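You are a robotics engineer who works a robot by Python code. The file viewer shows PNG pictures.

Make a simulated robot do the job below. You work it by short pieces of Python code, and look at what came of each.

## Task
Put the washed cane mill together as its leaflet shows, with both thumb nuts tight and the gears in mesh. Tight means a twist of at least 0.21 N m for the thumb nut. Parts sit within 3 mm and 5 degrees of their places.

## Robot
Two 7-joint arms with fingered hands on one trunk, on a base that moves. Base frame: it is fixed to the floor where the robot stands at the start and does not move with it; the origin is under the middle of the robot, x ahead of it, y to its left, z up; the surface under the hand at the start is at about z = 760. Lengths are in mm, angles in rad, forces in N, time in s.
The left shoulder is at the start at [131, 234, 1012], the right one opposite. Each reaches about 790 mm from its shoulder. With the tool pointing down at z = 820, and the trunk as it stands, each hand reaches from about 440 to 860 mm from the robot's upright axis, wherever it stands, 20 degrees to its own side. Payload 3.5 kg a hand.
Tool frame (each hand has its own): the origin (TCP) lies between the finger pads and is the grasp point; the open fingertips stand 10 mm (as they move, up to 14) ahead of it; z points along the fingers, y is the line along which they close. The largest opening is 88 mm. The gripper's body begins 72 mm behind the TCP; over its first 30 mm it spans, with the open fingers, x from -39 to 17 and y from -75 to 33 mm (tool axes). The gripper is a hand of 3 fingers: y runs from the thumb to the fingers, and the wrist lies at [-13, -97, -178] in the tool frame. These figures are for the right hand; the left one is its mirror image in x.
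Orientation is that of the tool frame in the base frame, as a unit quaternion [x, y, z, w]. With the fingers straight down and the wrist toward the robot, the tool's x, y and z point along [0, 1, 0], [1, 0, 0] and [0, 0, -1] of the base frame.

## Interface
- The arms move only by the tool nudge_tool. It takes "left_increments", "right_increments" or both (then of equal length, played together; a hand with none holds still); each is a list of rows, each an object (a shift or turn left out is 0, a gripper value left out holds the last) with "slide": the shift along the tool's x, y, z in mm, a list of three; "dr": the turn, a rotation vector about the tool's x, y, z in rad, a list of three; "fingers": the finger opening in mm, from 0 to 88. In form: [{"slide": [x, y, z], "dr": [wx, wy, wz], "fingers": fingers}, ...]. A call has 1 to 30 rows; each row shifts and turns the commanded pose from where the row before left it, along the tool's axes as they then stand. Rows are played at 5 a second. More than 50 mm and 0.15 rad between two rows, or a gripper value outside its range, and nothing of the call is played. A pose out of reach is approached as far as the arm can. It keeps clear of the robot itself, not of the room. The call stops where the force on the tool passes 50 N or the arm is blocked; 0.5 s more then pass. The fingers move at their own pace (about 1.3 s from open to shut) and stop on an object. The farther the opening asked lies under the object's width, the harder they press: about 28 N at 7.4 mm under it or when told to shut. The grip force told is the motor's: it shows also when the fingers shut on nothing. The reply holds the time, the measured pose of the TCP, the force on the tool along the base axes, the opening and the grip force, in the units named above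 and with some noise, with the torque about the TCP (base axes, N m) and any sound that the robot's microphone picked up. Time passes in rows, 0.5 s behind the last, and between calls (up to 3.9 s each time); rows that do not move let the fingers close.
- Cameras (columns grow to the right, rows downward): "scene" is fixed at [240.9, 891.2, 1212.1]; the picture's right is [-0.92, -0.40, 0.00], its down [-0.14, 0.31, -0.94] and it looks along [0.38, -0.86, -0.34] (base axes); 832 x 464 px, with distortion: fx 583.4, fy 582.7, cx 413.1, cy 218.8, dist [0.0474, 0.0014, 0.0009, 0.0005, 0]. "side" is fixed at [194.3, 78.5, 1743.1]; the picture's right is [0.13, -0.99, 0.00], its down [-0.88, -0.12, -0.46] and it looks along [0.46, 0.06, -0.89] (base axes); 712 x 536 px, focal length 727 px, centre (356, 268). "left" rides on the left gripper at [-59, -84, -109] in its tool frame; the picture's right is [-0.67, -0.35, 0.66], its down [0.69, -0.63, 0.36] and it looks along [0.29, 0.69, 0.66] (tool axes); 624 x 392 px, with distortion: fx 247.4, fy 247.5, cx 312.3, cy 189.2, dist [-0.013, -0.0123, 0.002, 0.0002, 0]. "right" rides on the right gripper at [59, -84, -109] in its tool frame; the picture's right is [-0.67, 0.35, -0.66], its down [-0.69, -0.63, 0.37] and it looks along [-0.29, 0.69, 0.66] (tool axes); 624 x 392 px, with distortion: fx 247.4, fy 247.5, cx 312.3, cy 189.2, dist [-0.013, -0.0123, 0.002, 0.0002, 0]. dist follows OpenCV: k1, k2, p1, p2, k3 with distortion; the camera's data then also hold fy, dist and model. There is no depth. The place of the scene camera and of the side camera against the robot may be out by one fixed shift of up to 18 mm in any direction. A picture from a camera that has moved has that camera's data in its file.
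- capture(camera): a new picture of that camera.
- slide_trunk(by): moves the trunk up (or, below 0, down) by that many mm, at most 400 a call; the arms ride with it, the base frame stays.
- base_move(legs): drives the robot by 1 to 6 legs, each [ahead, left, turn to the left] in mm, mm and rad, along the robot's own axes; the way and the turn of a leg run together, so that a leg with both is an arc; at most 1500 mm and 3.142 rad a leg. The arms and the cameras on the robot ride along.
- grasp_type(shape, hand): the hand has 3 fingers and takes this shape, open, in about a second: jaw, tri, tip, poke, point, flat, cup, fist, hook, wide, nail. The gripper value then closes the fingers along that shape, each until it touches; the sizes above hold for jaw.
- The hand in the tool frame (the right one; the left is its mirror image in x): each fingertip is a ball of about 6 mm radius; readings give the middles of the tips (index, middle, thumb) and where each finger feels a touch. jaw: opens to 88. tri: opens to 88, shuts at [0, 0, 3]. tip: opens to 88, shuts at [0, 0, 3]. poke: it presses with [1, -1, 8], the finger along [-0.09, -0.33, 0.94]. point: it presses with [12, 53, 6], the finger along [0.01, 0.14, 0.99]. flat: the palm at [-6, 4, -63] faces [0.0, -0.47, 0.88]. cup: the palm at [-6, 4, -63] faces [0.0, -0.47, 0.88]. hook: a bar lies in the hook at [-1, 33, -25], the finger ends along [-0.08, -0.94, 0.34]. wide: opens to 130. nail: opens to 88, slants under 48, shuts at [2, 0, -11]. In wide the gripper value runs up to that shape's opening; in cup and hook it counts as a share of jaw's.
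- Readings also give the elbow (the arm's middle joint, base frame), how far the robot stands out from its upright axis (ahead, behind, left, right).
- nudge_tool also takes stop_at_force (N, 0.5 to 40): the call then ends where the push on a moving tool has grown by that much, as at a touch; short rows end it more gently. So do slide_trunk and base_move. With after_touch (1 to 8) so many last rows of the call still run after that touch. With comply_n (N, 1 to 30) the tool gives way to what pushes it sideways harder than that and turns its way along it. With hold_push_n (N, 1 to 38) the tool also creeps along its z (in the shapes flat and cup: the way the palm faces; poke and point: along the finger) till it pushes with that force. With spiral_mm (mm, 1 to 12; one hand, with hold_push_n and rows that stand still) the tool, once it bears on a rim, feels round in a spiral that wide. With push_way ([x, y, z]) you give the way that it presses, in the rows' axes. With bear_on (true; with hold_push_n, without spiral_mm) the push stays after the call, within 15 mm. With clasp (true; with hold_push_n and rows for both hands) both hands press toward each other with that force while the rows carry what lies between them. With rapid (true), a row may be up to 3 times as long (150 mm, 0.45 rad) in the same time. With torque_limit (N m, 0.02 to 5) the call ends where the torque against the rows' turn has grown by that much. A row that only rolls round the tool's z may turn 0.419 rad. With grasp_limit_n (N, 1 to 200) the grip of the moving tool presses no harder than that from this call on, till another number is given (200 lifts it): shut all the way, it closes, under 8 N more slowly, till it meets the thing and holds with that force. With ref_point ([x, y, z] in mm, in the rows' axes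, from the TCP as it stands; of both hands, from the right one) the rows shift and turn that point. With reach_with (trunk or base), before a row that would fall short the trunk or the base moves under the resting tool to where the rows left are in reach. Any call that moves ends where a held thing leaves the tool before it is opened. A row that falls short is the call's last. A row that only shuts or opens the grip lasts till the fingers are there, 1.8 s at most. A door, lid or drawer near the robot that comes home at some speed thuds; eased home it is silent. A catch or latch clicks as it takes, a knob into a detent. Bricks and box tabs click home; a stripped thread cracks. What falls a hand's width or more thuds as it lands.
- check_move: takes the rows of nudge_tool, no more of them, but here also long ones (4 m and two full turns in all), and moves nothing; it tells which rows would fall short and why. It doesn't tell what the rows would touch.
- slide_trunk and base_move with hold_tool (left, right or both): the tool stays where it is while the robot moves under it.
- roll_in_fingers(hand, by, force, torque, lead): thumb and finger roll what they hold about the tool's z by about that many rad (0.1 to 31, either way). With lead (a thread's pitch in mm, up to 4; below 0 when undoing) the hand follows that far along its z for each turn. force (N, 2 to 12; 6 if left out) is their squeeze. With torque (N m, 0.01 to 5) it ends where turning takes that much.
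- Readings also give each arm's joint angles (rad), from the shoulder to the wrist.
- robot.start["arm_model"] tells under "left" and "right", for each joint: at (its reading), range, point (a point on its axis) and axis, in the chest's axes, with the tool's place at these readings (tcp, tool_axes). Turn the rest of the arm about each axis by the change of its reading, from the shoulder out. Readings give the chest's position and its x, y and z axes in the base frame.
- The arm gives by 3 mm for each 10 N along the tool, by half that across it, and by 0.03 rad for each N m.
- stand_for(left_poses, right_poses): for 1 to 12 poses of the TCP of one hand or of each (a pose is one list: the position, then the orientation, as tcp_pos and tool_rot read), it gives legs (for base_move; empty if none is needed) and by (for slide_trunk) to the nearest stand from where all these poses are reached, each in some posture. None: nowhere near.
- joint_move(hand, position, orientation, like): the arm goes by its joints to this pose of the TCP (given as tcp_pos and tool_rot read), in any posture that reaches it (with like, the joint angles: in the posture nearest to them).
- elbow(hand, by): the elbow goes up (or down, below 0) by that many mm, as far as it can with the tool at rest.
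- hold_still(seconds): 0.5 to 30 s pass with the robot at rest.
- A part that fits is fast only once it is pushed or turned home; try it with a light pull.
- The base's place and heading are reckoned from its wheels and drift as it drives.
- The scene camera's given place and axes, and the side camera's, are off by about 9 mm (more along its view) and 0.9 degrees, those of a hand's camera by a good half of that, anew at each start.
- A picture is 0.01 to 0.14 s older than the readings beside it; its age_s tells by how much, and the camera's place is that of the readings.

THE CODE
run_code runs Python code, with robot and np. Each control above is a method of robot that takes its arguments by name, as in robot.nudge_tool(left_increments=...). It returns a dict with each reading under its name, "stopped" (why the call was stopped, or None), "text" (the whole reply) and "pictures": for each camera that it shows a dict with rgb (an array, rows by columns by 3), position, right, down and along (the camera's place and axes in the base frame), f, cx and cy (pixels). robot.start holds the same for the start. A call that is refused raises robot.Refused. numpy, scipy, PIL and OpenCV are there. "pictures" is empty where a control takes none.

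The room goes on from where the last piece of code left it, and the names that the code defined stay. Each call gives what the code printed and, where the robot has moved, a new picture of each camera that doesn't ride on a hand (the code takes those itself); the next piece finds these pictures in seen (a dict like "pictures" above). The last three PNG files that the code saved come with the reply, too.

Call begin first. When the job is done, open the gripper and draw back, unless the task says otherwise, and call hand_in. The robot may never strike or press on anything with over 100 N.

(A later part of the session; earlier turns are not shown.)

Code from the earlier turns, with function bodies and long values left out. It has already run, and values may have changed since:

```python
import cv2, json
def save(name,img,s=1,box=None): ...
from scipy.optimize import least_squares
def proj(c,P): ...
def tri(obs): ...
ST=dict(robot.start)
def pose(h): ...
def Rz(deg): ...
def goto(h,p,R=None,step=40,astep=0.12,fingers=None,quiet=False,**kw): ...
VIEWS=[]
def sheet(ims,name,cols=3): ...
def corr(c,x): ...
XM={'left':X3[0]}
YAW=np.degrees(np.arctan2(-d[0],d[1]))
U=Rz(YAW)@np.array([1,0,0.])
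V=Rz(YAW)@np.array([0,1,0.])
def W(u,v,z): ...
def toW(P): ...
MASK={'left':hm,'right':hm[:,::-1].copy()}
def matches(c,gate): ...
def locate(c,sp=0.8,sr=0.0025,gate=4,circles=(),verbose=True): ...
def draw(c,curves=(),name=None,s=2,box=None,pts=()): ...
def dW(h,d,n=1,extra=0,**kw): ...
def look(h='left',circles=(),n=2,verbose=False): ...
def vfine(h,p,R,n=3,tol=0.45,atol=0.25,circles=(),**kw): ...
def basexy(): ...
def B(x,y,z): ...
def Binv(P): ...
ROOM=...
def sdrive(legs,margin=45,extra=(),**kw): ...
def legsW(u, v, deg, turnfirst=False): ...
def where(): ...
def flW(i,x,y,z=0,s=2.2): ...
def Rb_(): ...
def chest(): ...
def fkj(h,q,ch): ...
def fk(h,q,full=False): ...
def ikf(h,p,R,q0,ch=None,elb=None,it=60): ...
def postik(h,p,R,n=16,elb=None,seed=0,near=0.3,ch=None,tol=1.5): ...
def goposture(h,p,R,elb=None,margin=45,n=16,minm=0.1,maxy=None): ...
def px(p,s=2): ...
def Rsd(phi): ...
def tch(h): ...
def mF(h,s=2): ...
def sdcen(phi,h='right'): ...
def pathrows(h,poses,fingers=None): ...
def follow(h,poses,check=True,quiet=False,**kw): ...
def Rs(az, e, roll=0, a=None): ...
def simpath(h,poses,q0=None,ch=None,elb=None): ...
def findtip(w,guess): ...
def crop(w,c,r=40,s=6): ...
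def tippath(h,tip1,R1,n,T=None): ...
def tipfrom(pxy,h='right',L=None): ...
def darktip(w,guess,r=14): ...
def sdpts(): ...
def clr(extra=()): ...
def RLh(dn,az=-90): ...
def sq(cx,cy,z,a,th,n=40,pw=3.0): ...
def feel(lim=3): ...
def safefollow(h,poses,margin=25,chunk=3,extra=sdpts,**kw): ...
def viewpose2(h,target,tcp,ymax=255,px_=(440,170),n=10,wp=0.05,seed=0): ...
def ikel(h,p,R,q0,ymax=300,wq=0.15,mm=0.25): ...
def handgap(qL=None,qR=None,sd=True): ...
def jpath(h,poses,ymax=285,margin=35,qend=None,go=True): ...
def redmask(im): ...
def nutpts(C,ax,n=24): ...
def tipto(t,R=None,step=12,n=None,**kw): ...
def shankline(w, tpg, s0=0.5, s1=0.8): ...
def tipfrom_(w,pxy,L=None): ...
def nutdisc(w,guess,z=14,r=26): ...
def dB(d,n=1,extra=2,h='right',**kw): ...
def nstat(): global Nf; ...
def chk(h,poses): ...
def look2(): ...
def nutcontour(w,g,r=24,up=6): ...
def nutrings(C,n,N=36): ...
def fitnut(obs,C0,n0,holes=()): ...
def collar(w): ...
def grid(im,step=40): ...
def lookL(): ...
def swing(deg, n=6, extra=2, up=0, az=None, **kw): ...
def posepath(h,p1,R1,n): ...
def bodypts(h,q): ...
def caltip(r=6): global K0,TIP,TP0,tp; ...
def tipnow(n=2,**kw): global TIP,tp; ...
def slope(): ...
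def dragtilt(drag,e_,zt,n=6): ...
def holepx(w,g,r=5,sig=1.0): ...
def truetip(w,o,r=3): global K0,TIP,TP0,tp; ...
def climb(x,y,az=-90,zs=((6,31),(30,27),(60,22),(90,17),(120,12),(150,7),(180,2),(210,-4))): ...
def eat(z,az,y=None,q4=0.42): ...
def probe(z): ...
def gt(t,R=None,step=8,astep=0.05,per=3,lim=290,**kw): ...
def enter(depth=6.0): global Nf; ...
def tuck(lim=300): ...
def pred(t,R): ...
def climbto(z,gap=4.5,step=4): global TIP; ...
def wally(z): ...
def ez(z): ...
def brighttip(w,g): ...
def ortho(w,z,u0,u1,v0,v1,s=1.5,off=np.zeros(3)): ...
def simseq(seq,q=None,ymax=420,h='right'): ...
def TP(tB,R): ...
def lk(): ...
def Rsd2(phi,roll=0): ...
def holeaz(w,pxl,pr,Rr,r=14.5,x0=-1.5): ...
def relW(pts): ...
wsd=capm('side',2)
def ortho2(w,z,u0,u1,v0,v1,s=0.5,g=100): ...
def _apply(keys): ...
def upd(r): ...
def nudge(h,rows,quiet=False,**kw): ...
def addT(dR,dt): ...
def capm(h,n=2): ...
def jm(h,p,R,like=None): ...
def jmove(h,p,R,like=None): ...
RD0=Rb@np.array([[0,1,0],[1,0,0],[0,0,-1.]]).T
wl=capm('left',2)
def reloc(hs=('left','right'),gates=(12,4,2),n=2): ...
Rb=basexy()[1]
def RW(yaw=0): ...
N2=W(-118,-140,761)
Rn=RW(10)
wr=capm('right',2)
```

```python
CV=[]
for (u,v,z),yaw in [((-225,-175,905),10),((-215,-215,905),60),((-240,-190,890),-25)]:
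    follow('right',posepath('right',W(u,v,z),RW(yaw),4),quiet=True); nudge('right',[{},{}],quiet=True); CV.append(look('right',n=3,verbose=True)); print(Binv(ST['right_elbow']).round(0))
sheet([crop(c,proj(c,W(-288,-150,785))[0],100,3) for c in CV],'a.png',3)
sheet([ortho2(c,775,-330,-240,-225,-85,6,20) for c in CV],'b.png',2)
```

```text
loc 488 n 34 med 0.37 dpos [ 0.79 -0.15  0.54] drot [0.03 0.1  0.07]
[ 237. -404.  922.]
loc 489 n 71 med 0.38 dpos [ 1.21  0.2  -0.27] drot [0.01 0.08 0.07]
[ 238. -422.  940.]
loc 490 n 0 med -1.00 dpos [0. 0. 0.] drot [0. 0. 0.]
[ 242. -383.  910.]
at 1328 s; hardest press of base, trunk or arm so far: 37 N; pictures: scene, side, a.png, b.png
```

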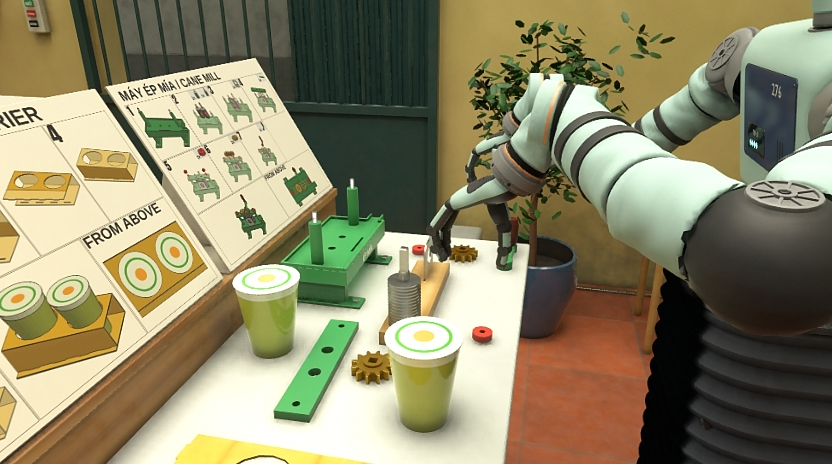

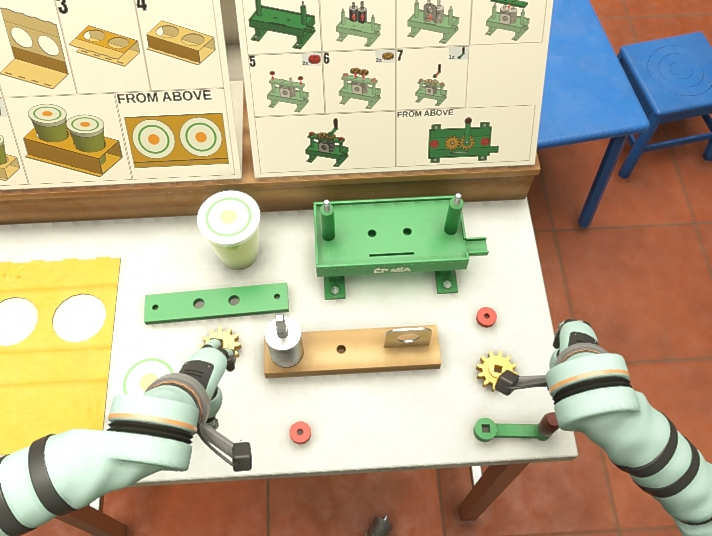

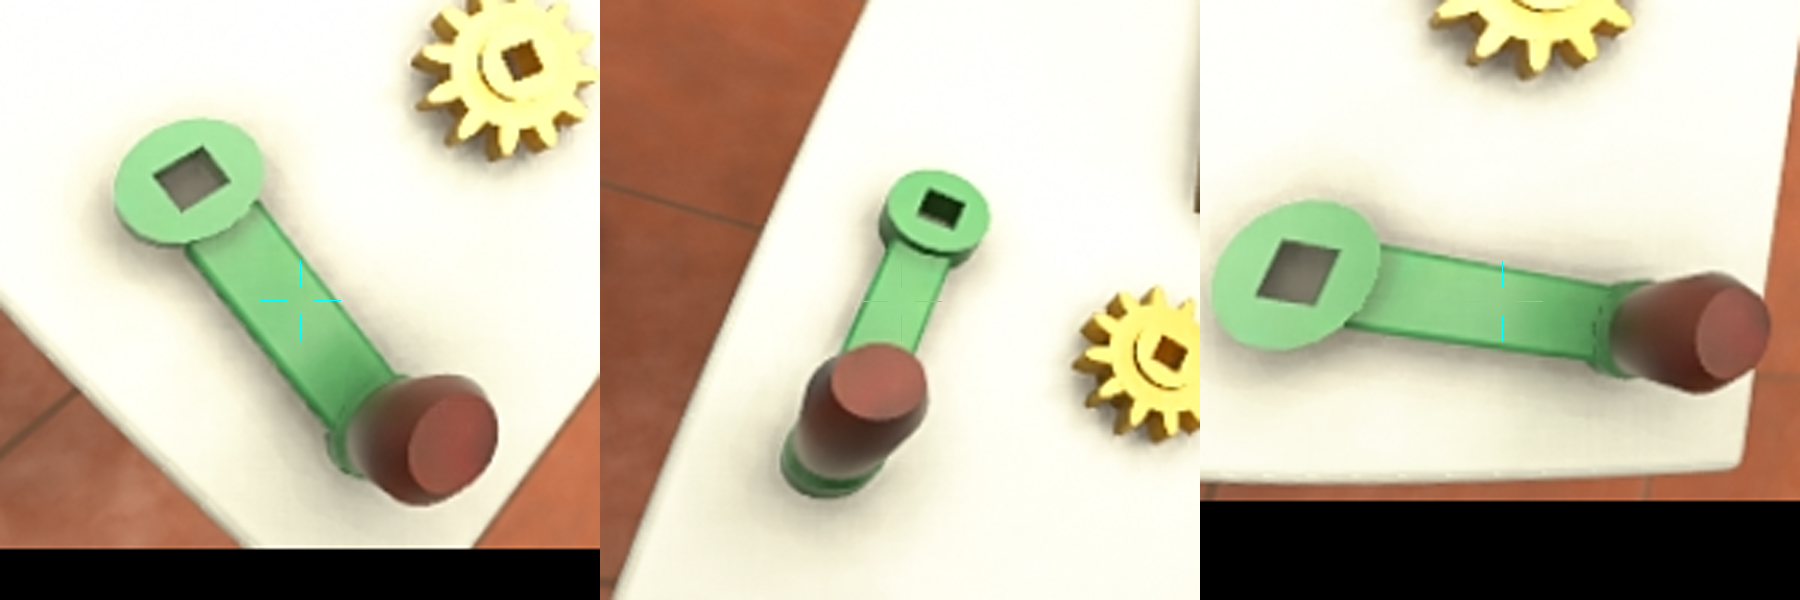

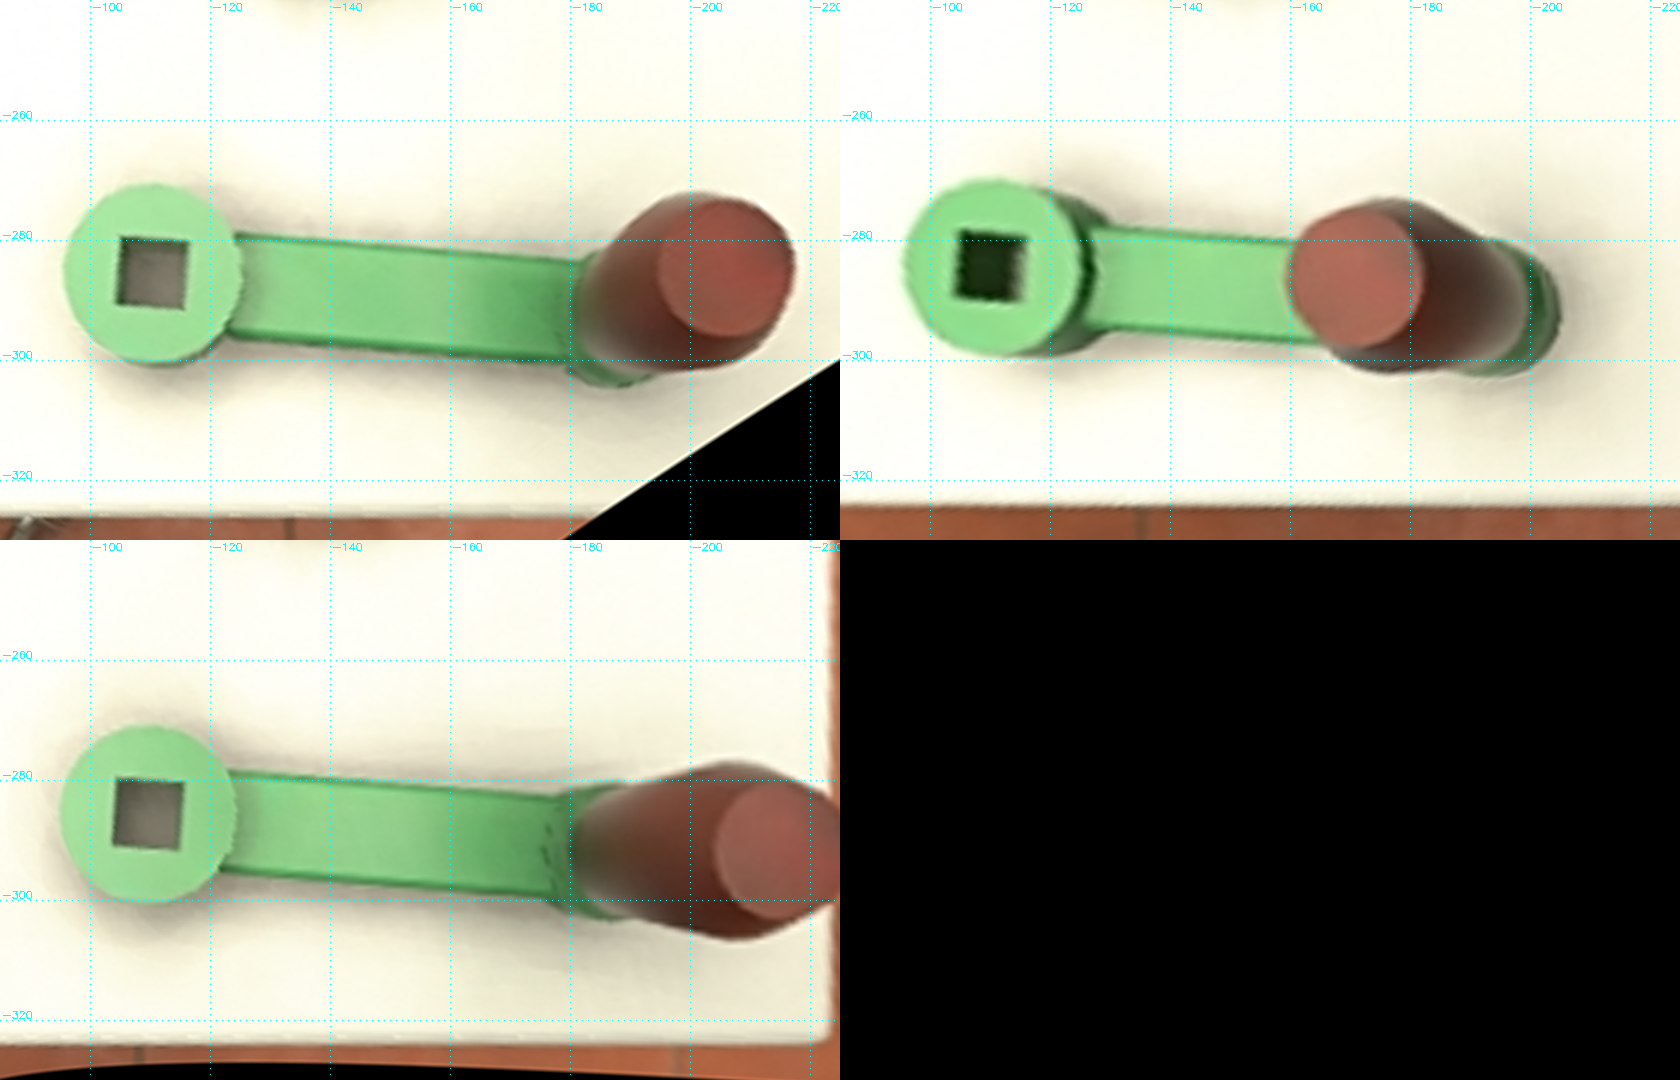

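```python
def fromortho(c,z,x,y,u1=-240,v1=-85,s=6): return proj(c,W(u1-y/s,v1-x/s,z))[0]
offs=[(0,0),(840,0),(0,540)]
cor=[[(121,236),(190,241),(185,309),(116,304)],[(958,229),(1028,234),(1022,304),(952,299)],[(116,777),(185,782),(180,851),(111,845)]]
for j in range(4):
    P,e=tri([(c,fromortho(c,775,cor[i][j][0]-offs[i][0],cor[i][j][1]-offs[i][1])) for i,c in enumerate(CV)]); print(toW(P),e)
top=[(726,268),(1354,278),(784,851)]
P,e=tri([(c,fromortho(c,775,top[i][0]-offs[i][0],top[i][1]-offs[i][1])) for i,c in enumerate(CV)]); print('handle top',toW(P),e)
follow('right',posepath('right',W(-230,-90,960),RW(0),4),quiet=True)
upd(robot.grasp_type(shape='hook',hand='right'))
HS=[]
for f in (88,60,40,20,0):
    nudge('right',[{'fingers':f},{},{},{},{}],quiet=True,grasp_limit_n=10); print(f,ST['right_fingertips'],ST['right_grip_width'],ST['right_finger_force'],ST['right_touch']); HS.append((capm('right',1),capm('scene',1),capm('left',1)))
pr,Rr=pose('right')
sheet([cv2.resize(h_[0]['rgb'][60:360,230:560],None,fx=1.15,fy=1.15) for h_ in HS]+[crop(h_[1],proj(corr(h_[1],XM['scene']),pr+Rr@[0,10,-45])[0],47,4) for h_ in HS],'a.png',5)
```

```text
[-278.98 -104.71  774.84] [0.5, 0.8, 0.6]
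[-279.79 -116.22  774.6 ] [0.5, 0.8, 0.6]
[-291.33 -115.39  774.94] [0.5, 0.7, 0.6]
[-290.45 -103.89  775.14] [0.5, 0.6, 0.5]
handle top [-291.55 -189.82  826.44] [0.6, 0.8, 0.6]
88 [[5.7, 27.6, -14.1], [-8.8, 31.1, -7.7], [42.0, 40.7, -35.4]] 40.0 0.1 None
60 [[6.3, 15.9, -21.3], [-9.5, 16.9, -16.7], [42.0, 40.7, -35.4]] 27.6 0.0 None
40 [[6.4, 9.2, -28.9], [-9.3, 8.9, -25.9], [41.0, 40.1, -35.1]] 18.3 0.2 None
20 [[6.3, 4.0, -36.7], [-7.5, 5.3, -34.9], [41.6, 40.8, -35.5]] 9.3 0.1 None
0 [[5.8, 2.8, -48.7], [-8.0, 2.8, -47.3], [32.6, 44.0, -37.2]] 0.0 10.0 None
at 1340 s; hardest press of base, trunk or arm so far: 37 N; pictures: scene, side, a.png
```

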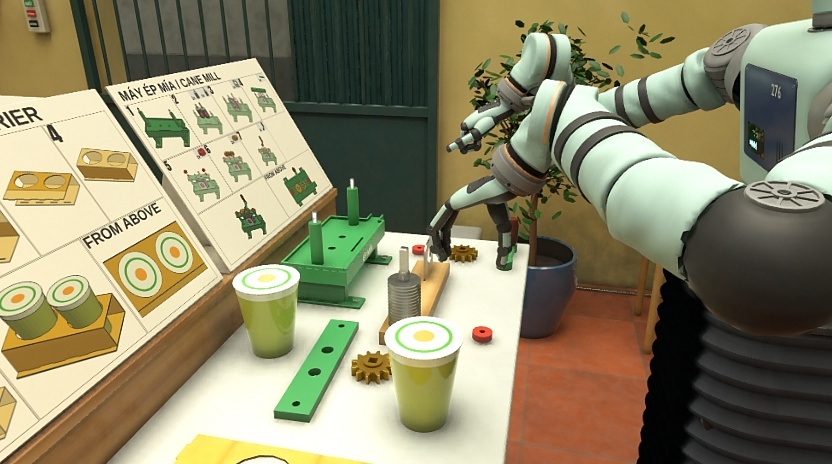

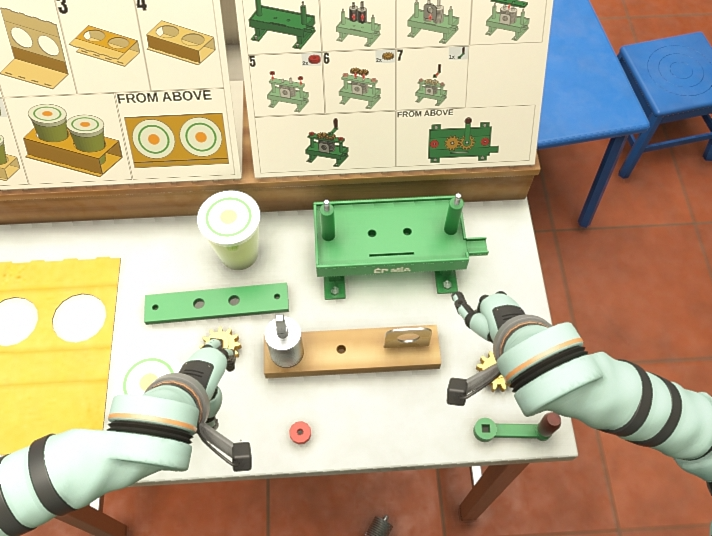

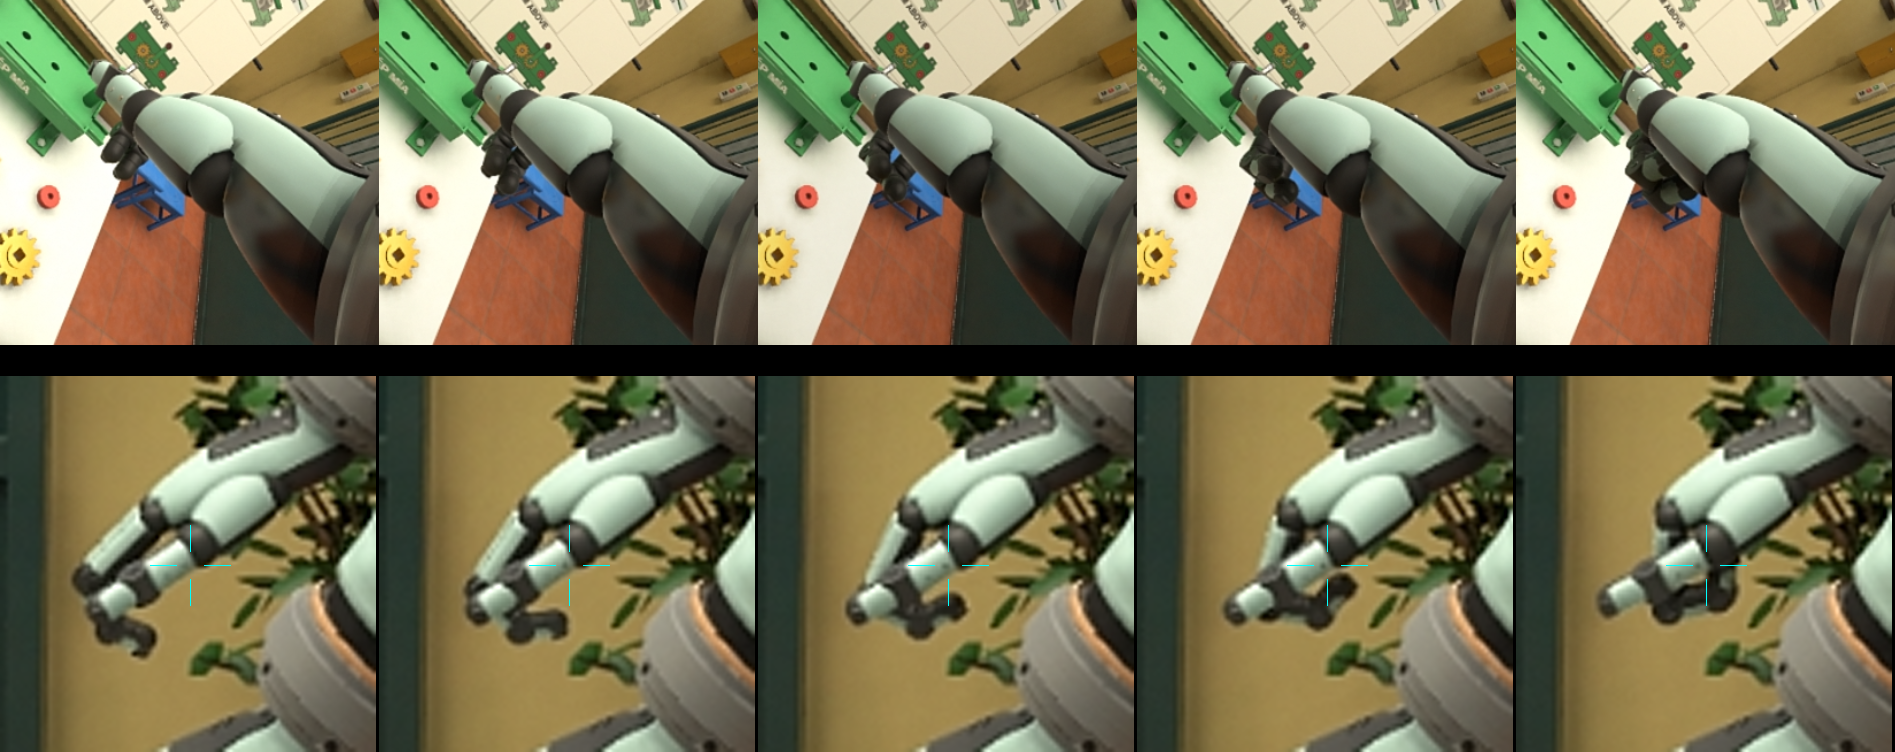

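```python
upd(robot.grasp_type(shape='jaw',hand='right'))
follow('right',posepath('right',W(-270,-170,950),RW(10),3),quiet=True)
upd(robot.grasp_type(shape='tip',hand='left'))
LR=W(-160.6,157,0)
follow('left',posepath('left',LR+[0,0,935],RW(0),4),quiet=True); nudge('left',[{'fingers':30},{},{},{},{},{}],quiet=True); tch('left'); print(Binv(ST['left_elbow']),ST['left_joint angles'])
c=look('left',n=3,verbose=True); cr=look('right',n=3,verbose=True); print(toW(c['tv'][0]),toW(pose('left')[0]))
def sq(C,a,z,ang=0): return np.array([np.r_[C[:2],z]+Rz(ang)@(U*i+V*j)*a/2 for i,j in((1,1),(1,-1),(-1,-1),(-1,1))])
draw(c,[sq(LR,11,900.9)],'a.png',s=5,box=(260,160,460,340)); draw(cr,[sq(LR,11,900.9)],'b.png',s=2)
```

```text
tips [[-0.4, 20.2, 3.0], [7.5, -3.2, -39.5], [-0.4, -22.0, 3.3]] touch None meanF [-0.13, 0.01, -0.07] w 30.5 gf 0.0
[ 340.15  387.6  1064.4 ] [1.293, 0.845, -0.93, 1.834, 1.363, -1.794, 1.7]
loc 506 n 94 med 0.24 dpos [ 1.3  -0.18 -0.05] drot [-0.03  0.02 -0.  ]
loc 507 n 40 med 0.35 dpos [1.49 0.07 0.09] drot [-0.01  0.09 -0.08]
[-161.63  157.67  934.99] [-161.8   157.63  935.7 ]
at 1348 s; hardest press of base, trunk or arm so far: 37 N; pictures: scene, side, a.png, b.png
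```

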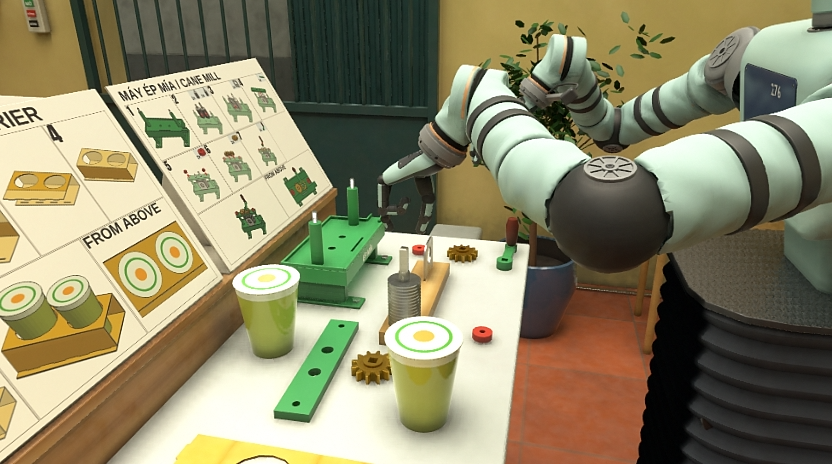

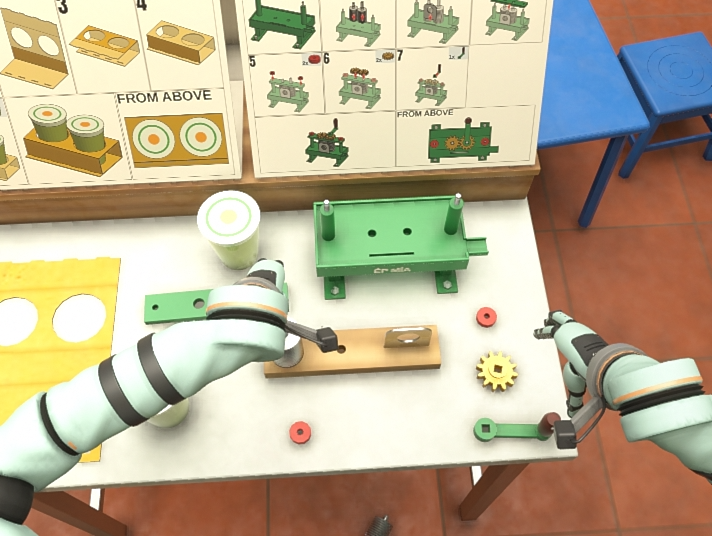

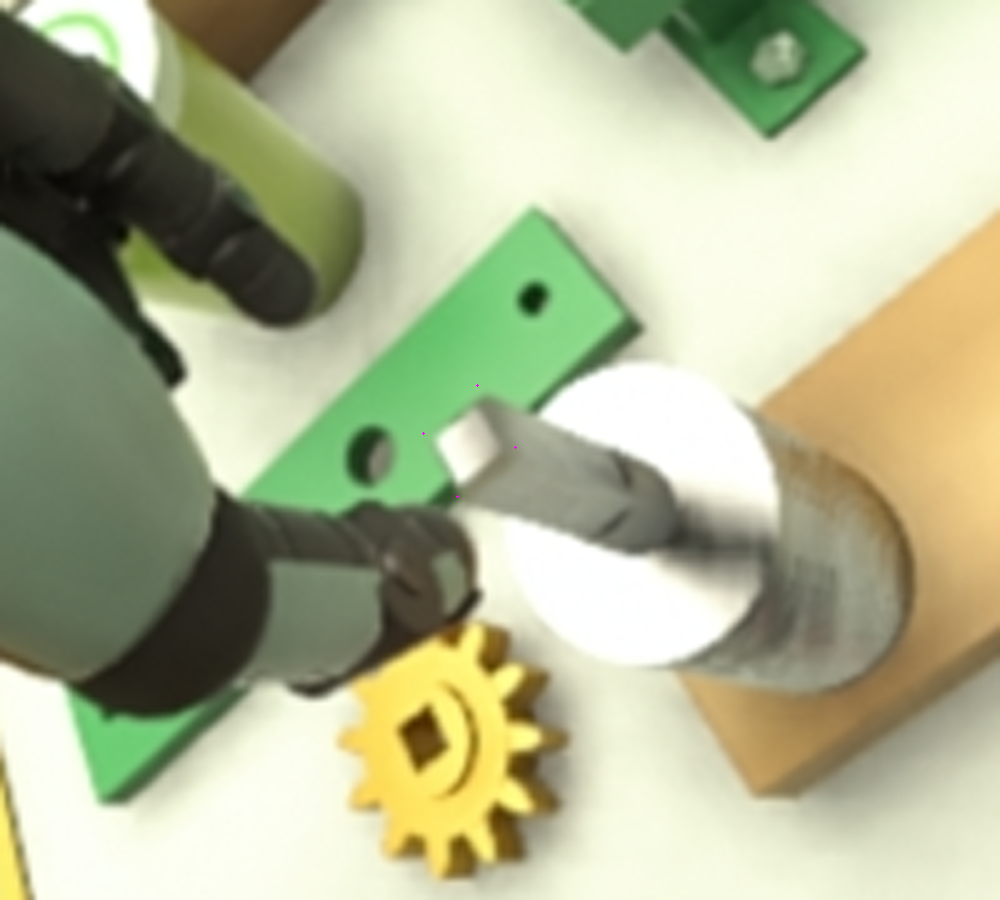

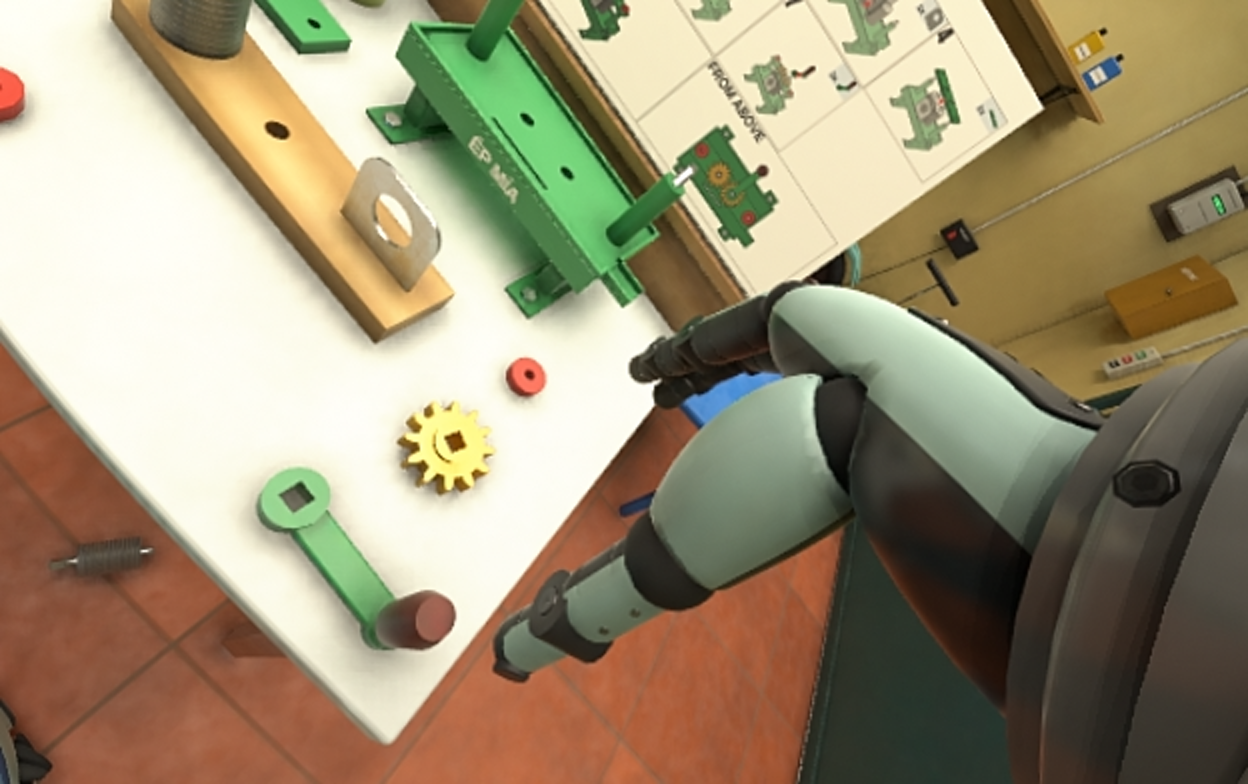

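```python
LR=W(-160.8,156.8,0)
goto('left',LR+[0,0,880],RW(0),step=14,quiet=True); c=vfine('left',LR+[0,0,880],RW(0),n=2)
nudge('left',[{'fingers':0},{},{},{},{}],grasp_limit_n=200,quiet=True); tch('left')
ims_=[]
def snap():
    c=look('left',n=2); ims_.append(crop(c,(385,255),75,3)); print('   t',ST['time_s'],'z',toW(c['tv'][0]).round(1),ST['left_mean force'],ST['left_fingertips'][0],ST['left_fingertips'][2],ST['left_touch'],ST['left_finger_force']); return c
snap()
dW('left',[0,0,7],n=4,extra=3,quiet=True); snap()
for k in range(2): mF('left',5); snap()
sheet(ims_,'c.png',4)
```

```text
vis [-160.63  157.34  880.62] rot(u,v,z) [0.29 0.12 0.14] read [-160.65  156.01  880.5 ] F [-0.93, 1.16, 2.3]
   tips [[-0.3, 9.0, 3.0], [7.8, -2.3, -48.4], [-0.1, -7.8, 3.7]] touch [[0.2, 7.3, 2.4], None, [-0.4, -4.2, 3.3]] meanF [-0.81, 1.45, 1.16] w 4.3 gf 22.5
   t 1356.8 z [-160.8  156.8  879.8] [-0.81, 1.45, 1.16] [-0.3, 9.0, 3.0] [-0.1, -7.8, 3.7] [[0.2, 7.3, 2.4], None, [-0.4, -4.2, 3.3]] 22.5
   t 1358.8 z [-159.8  156.7  883.5] [0.05, 0.02, -9.86] [-1.4, 9.8, 2.9] [0.3, -6.3, 3.3] [[-1.3, 7.0, 3.1], None, [0.0, -4.6, 3.1]] 28.0
   t 1364.2 z [-159.9  156.8  883.4] [-0.02, -0.1, -10.06] [-1.4, 8.7, 2.9] [-0.5, -7.3, 3.1] [[-1.1, 7.7, 3.7], None, [-1.4, -3.8, 3.9]] 27.2
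   t 1369.8 z [-159.9  156.8  883.3] [-0.02, -0.04, -10.02] [-1.4, 8.7, 2.9] [-2.3, -8.8, 3.4] [[-0.8, 7.1, 3.2], None, [-2.0, -4.0, 3.3]] 28.4
at 1370 s; hardest press of base, trunk or arm so far: 37 N; pictures: scene, side, c.png
```

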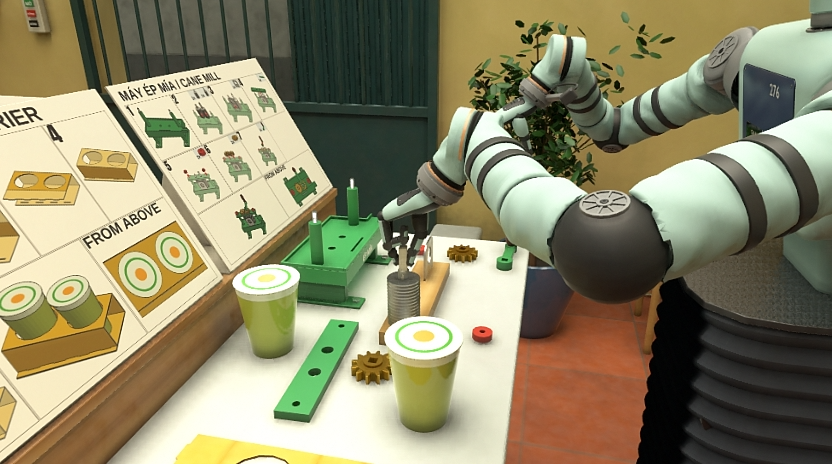

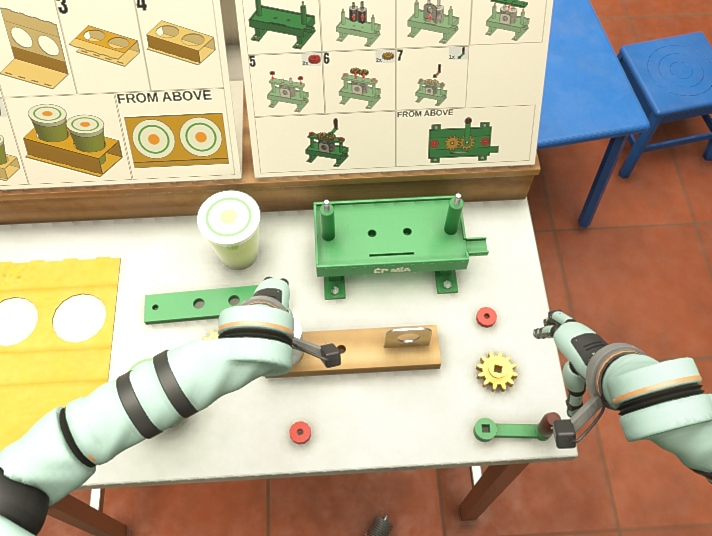

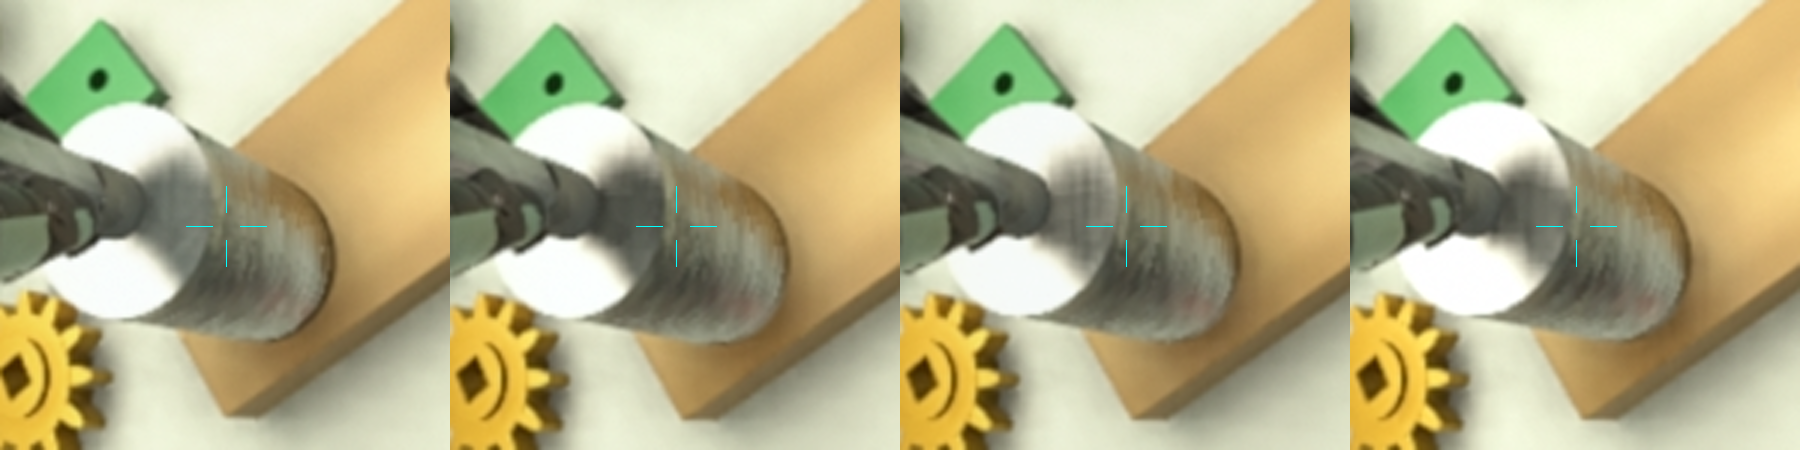

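```python
ims_=[]
for k in range(4):
    nudge('left',[{'slide':[0,0,-1.5]},{'slide':[0,0,1.5]}]*8+[{},{},{}],quiet=True); c=look('left',n=2); ims_.append(crop(c,(345,235),60,4)); print('   t',ST['time_s'],'z',toW(c['tv'][0]).round(1),ST['left_mean force'],ST['left_fingertips'][0],ST['left_fingertips'][2],ST['left_touch'],ST['left_finger_force'],ST['left_grip_width'])
    if ST['left_mean force'][2]>-7 or abs(ST['left_fingertips'][2][0])>4.5: break
sheet(ims_,'c.png',4)
```

```text
t 1376.1 z [-159.   158.7  886.4] [-0.3, 1.79, -7.23] [-1.1, 5.1, 1.9] [-19.7, 6.4, -4.8] [[-2.8, 4.1, 3.2], None, [-14.3, 2.6, -12.7]] 28.3 4.5
at 1376 s; hardest press of base, trunk or arm so far: 37 N; pictures: scene, side, c.png
```

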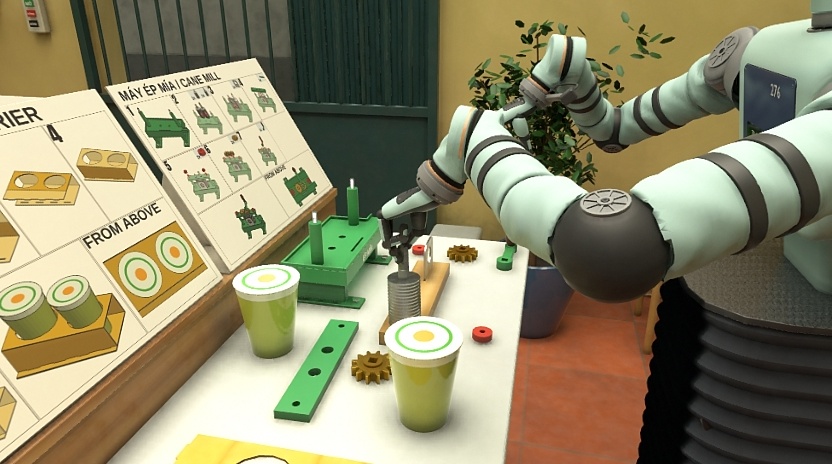

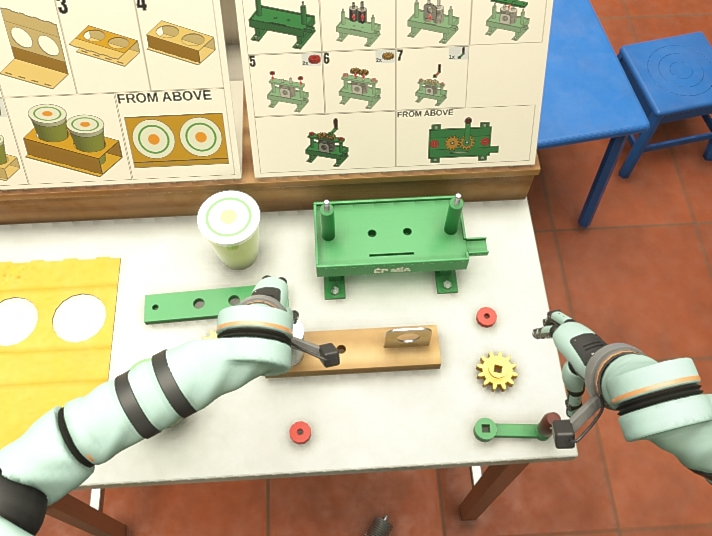

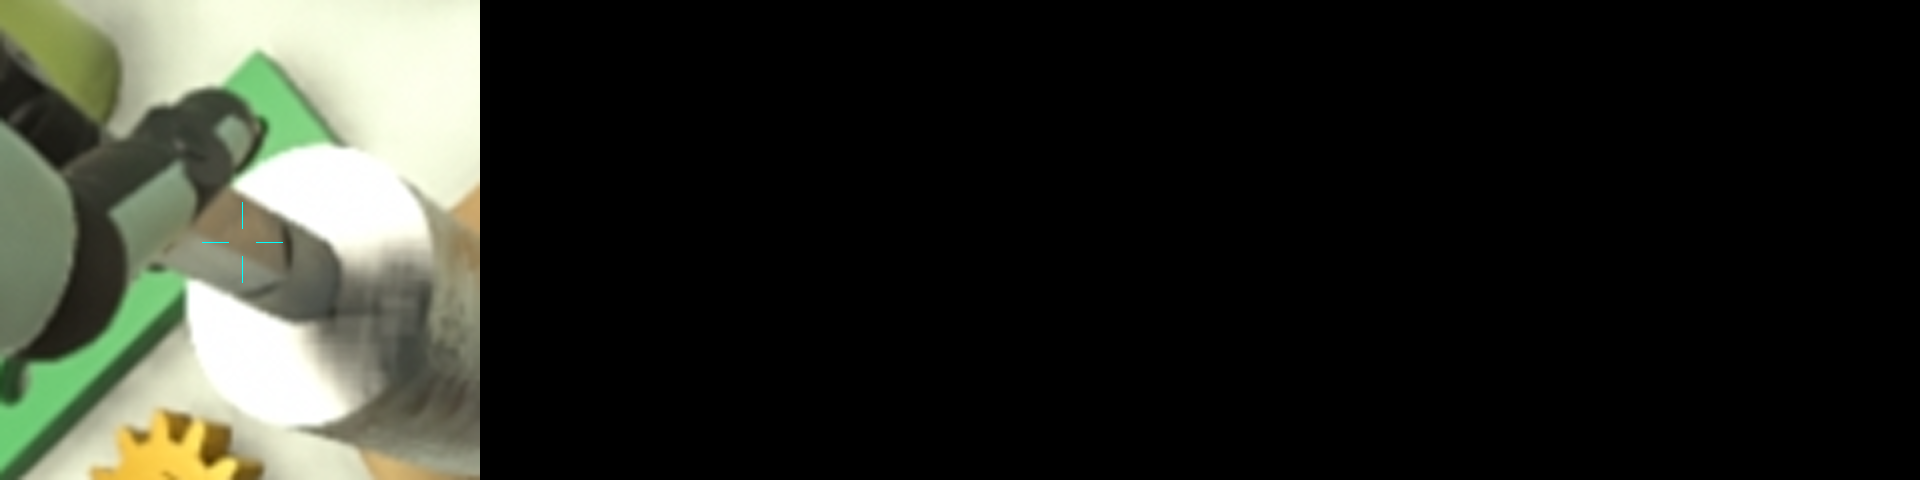

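```python
nudge('left',[{'fingers':20},{},{},{'fingers':36},{},{},{}],quiet=True); tch('left')
dW('left',[0,0,45],n=3,extra=2); c=look('left',n=3,verbose=True)
draw(c,[sq(LR,8,900.9),sq(LR,11,862.5)],'a.png',s=5,box=(260,160,460,340))
```

```text
tips [[-0.4, 23.2, 3.6], [6.3, -2.9, -39.9], [-0.3, -25.4, 3.4]] touch None meanF [0.02, 0.79, -0.5] w 34.2 gf 0.1
left t=1382.2 p [553.5  228.56 931.6 ] yaw/pitch/roll [10.39 -0.04  0.32] F [ 0.14  0.59 -0.3 ] T [ 0.02 -0.02  0.02] w 34.3 gf 0.1  
loc 516 n 83 med 0.24 dpos [1.43 0.3  0.53] drot [ 0.08 -0.1   0.03]
at 1382 s; hardest press of base, trunk or arm so far: 37 N; pictures: scene, side, a.png
```

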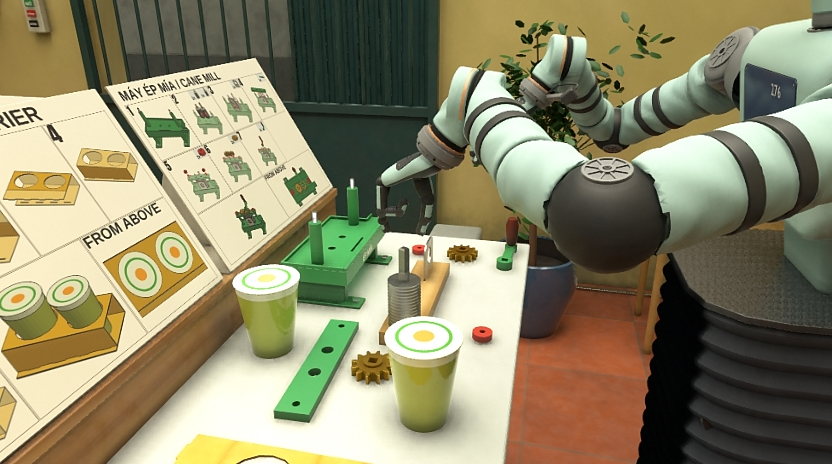

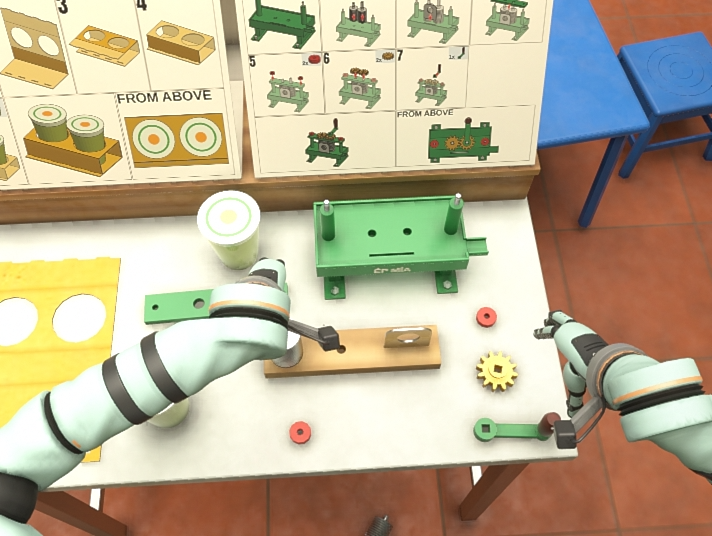

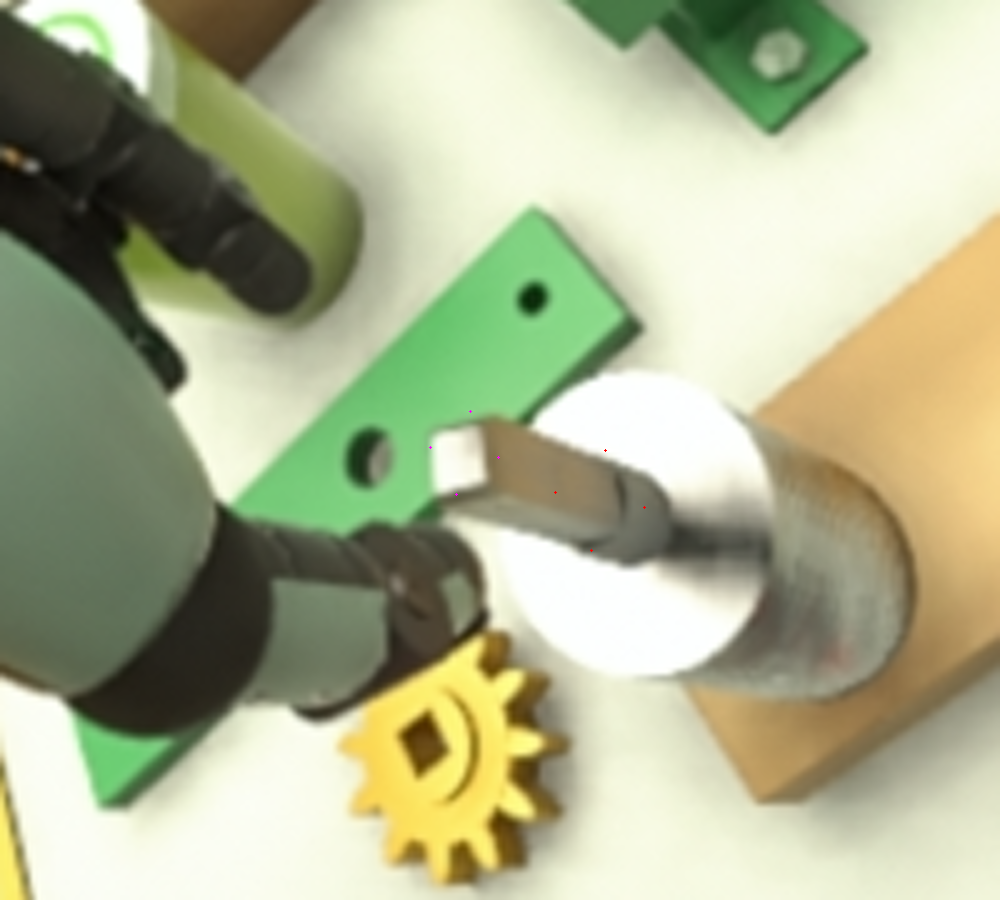

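```python
def sqfit(c,C,z,a=8.0,s=14,R=12,show=None):
    # top view of a bright square face; returns centre and angle
    w=toW(C); im=ortho2(c,z,w[0]-R,w[0]+R,w[1]-R,w[1]+R,s,0); g=cv2.GaussianBlur(im.astype(np.float32).sum(2),(0,0),s*0.25)
    from scipy.ndimage import map_coordinates
    def sc(x):
        t=np.linspace(-.35,.35,7)*x[3]; tot=0
        for k in range(4):
            an=np.radians(x[2]+90*k); n=np.array([np.cos(an),np.sin(an)]); tt=np.array([-n[1],n[0]])
            v=[]
            for d in(-.5,.5):
                P=x[:2]+n*(x[3]/2+d)+t[:,None]*tt; v.append(map_coordinates(g,[(R-P[:,0])*s,(R-P[:,1])*s],order=1))
            tot+=np.sqrt(np.abs(np.mean(v[0]-v[1]))+1)
        return -tot
    best=min(((sc(np.array([du,dv,an,a])),du,dv,an) for du in np.arange(-3,3.1,.5) for dv in np.arange(-3,3.1,.5) for an in range(-45,45,5)))
    from scipy.optimize import minimize
    x=minimize(sc,np.r_[best[1:],a],method='Nelder-Mead',options=dict(initial_simplex=np.r_[best[1:],a]+np.r_[np.zeros((1,4)),np.diag([.3,.3,3,.3])])).x
    pts=np.array([x[:2]+Rz(x[2])[:2,:2]@np.array(k)*x[3]/2 for k in((1,1),(1,-1),(-1,-1),(-1,1))]); im=im.copy(); cv2.polylines(im,[np.int32((R-pts[:,::-1])*s)],True,(255,0,0),1)
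    if show is not None: show.append(im)
    return W(w[0]+x[0],w[1]+x[1],z),round(x[2],1),round(x[3],2)
ims_=[]; P,an,a=sqfit(c,LR,900.9,show=ims_); print(toW(P),an,a); P0=sqfit(VIEWS[506] if 'dx' in VIEWS[506] else locate(VIEWS[506]),LR,900.9,show=ims_); print(toW(P0[0]),P0[1:]); sheet(ims_,'c.png',2)
```

```text
[-161.05  158.12  900.9 ] -27.3 8.1
loc 506 n 94 med 0.24 dpos [ 1.3  -0.18 -0.05] drot [-0.03  0.02 -0.  ]
[-161.22  157.5   900.9 ] (np.float64(-1.5), np.float64(7.88))
at 1382 s; hardest press of base, trunk or arm so far: 37 N; pictures: c.png
```

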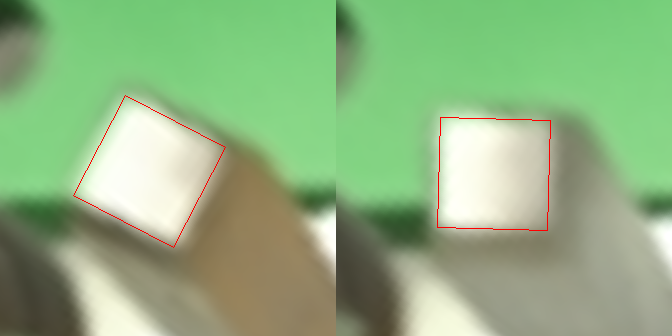

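```python
def pinchtest(N,xoff,an,P,zg=880,cyc=6,h='left',lift=7,op=34):
    R=RW(an); p=np.r_[P[:2],zg]-R[:,0]*xoff
    goto(h,np.r_[p[:2],922],R,quiet=True); goto(h,p,R,step=14,quiet=True); c=vfine(h,p,R,n=2)
    nudge(h,[{'fingers':0},{},{},{},{},{}],grasp_limit_n=N,quiet=True); tch(h)
    dW(h,[0,0,lift],n=3,extra=3,quiet=True); t0=ST['time_s']; ims=[]
    for k in range(cyc):
        if k: nudge(h,[{'slide':[0,0,-1]},{'slide':[0,0,1]}]*7+[{},{},{}],quiet=True)
        c=capm(h,1); ims.append(crop(c,(345,235),50,3)); T=ST[h+'_fingertips']; print('   t',round(ST['time_s']-t0,1),ST[h+'_mean force'],T,ST[h+'_finger_force'],ST[h+'_grip_width'])
        if ST[h+'_mean force'][2]>-7 or abs(T[2][0])>4: break
    dW(h,[0,0,-lift],n=3,extra=1,quiet=True); nudge(h,[{'fingers':22},{},{'fingers':op},{},{}],quiet=True); dW(h,[0,0,922-zg],n=3,extra=2,quiet=True)
    c=look(h,n=2); P,an,a=sqfit(c,LR,900.9); print('after',toW(P),an,a); sheet(ims,'c.png',6); return P,an
P,an=pinchtest(19,-0.8,an,W(-160.9,157.3,0))
```

```text
vis [-160.22  157.93  879.98] rot(u,v,z) [ -0.23  -0.02 -27.17] read [-160.54  157.73  879.4 ] F [1.73, 2.1, 1.4]
   tips [[-1.1, 8.7, 3.7], [7.6, -1.3, -48.2], [-0.9, -7.9, 1.9]] touch [[-1.6, 5.9, 2.9], None, [0.4, -5.0, 1.6]] meanF [1.25, 1.85, 1.06] w 6.0 gf 19.4
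   t 0.0 [-0.21, 0.02, -9.99] [[-1.1, 8.7, 3.7], [6.1, -1.6, -49.6], [-0.3, -9.1, 2.2]] 19.4 5.8
   t 3.7 [0.22, -0.0, -9.76] [[-1.1, 8.7, 3.7], [6.1, -1.6, -49.6], [-0.3, -9.1, 2.2]] 18.9 5.8
   t 7.4 [0.11, 0.04, -9.92] [[-1.1, 8.7, 3.7], [6.1, -1.6, -49.6], [-1.4, -9.7, 1.7]] 19.1 5.7
   t 10.9 [0.06, -0.2, -9.75] [[-1.1, 8.7, 3.7], [6.1, -1.6, -49.6], [-0.6, -8.6, 1.9]] 18.6 5.8
   t 14.4 [0.25, 0.29, -10.07] [[-1.1, 7.5, 2.5], [6.1, -1.6, -49.6], [-0.9, -9.5, 2.2]] 19.6 5.4
   t 17.9 [0.28, -0.28, -9.85] [[-1.1, 7.5, 2.5], [6.1, -1.6, -49.6], [0.2, -9.2, 2.1]] 19.4 5.4
after [-161.42  158.36  900.9 ] -28.1 8.0
at 1416 s; hardest press of base, trunk or arm so far: 37 N; pictures: scene, side, c.png
```

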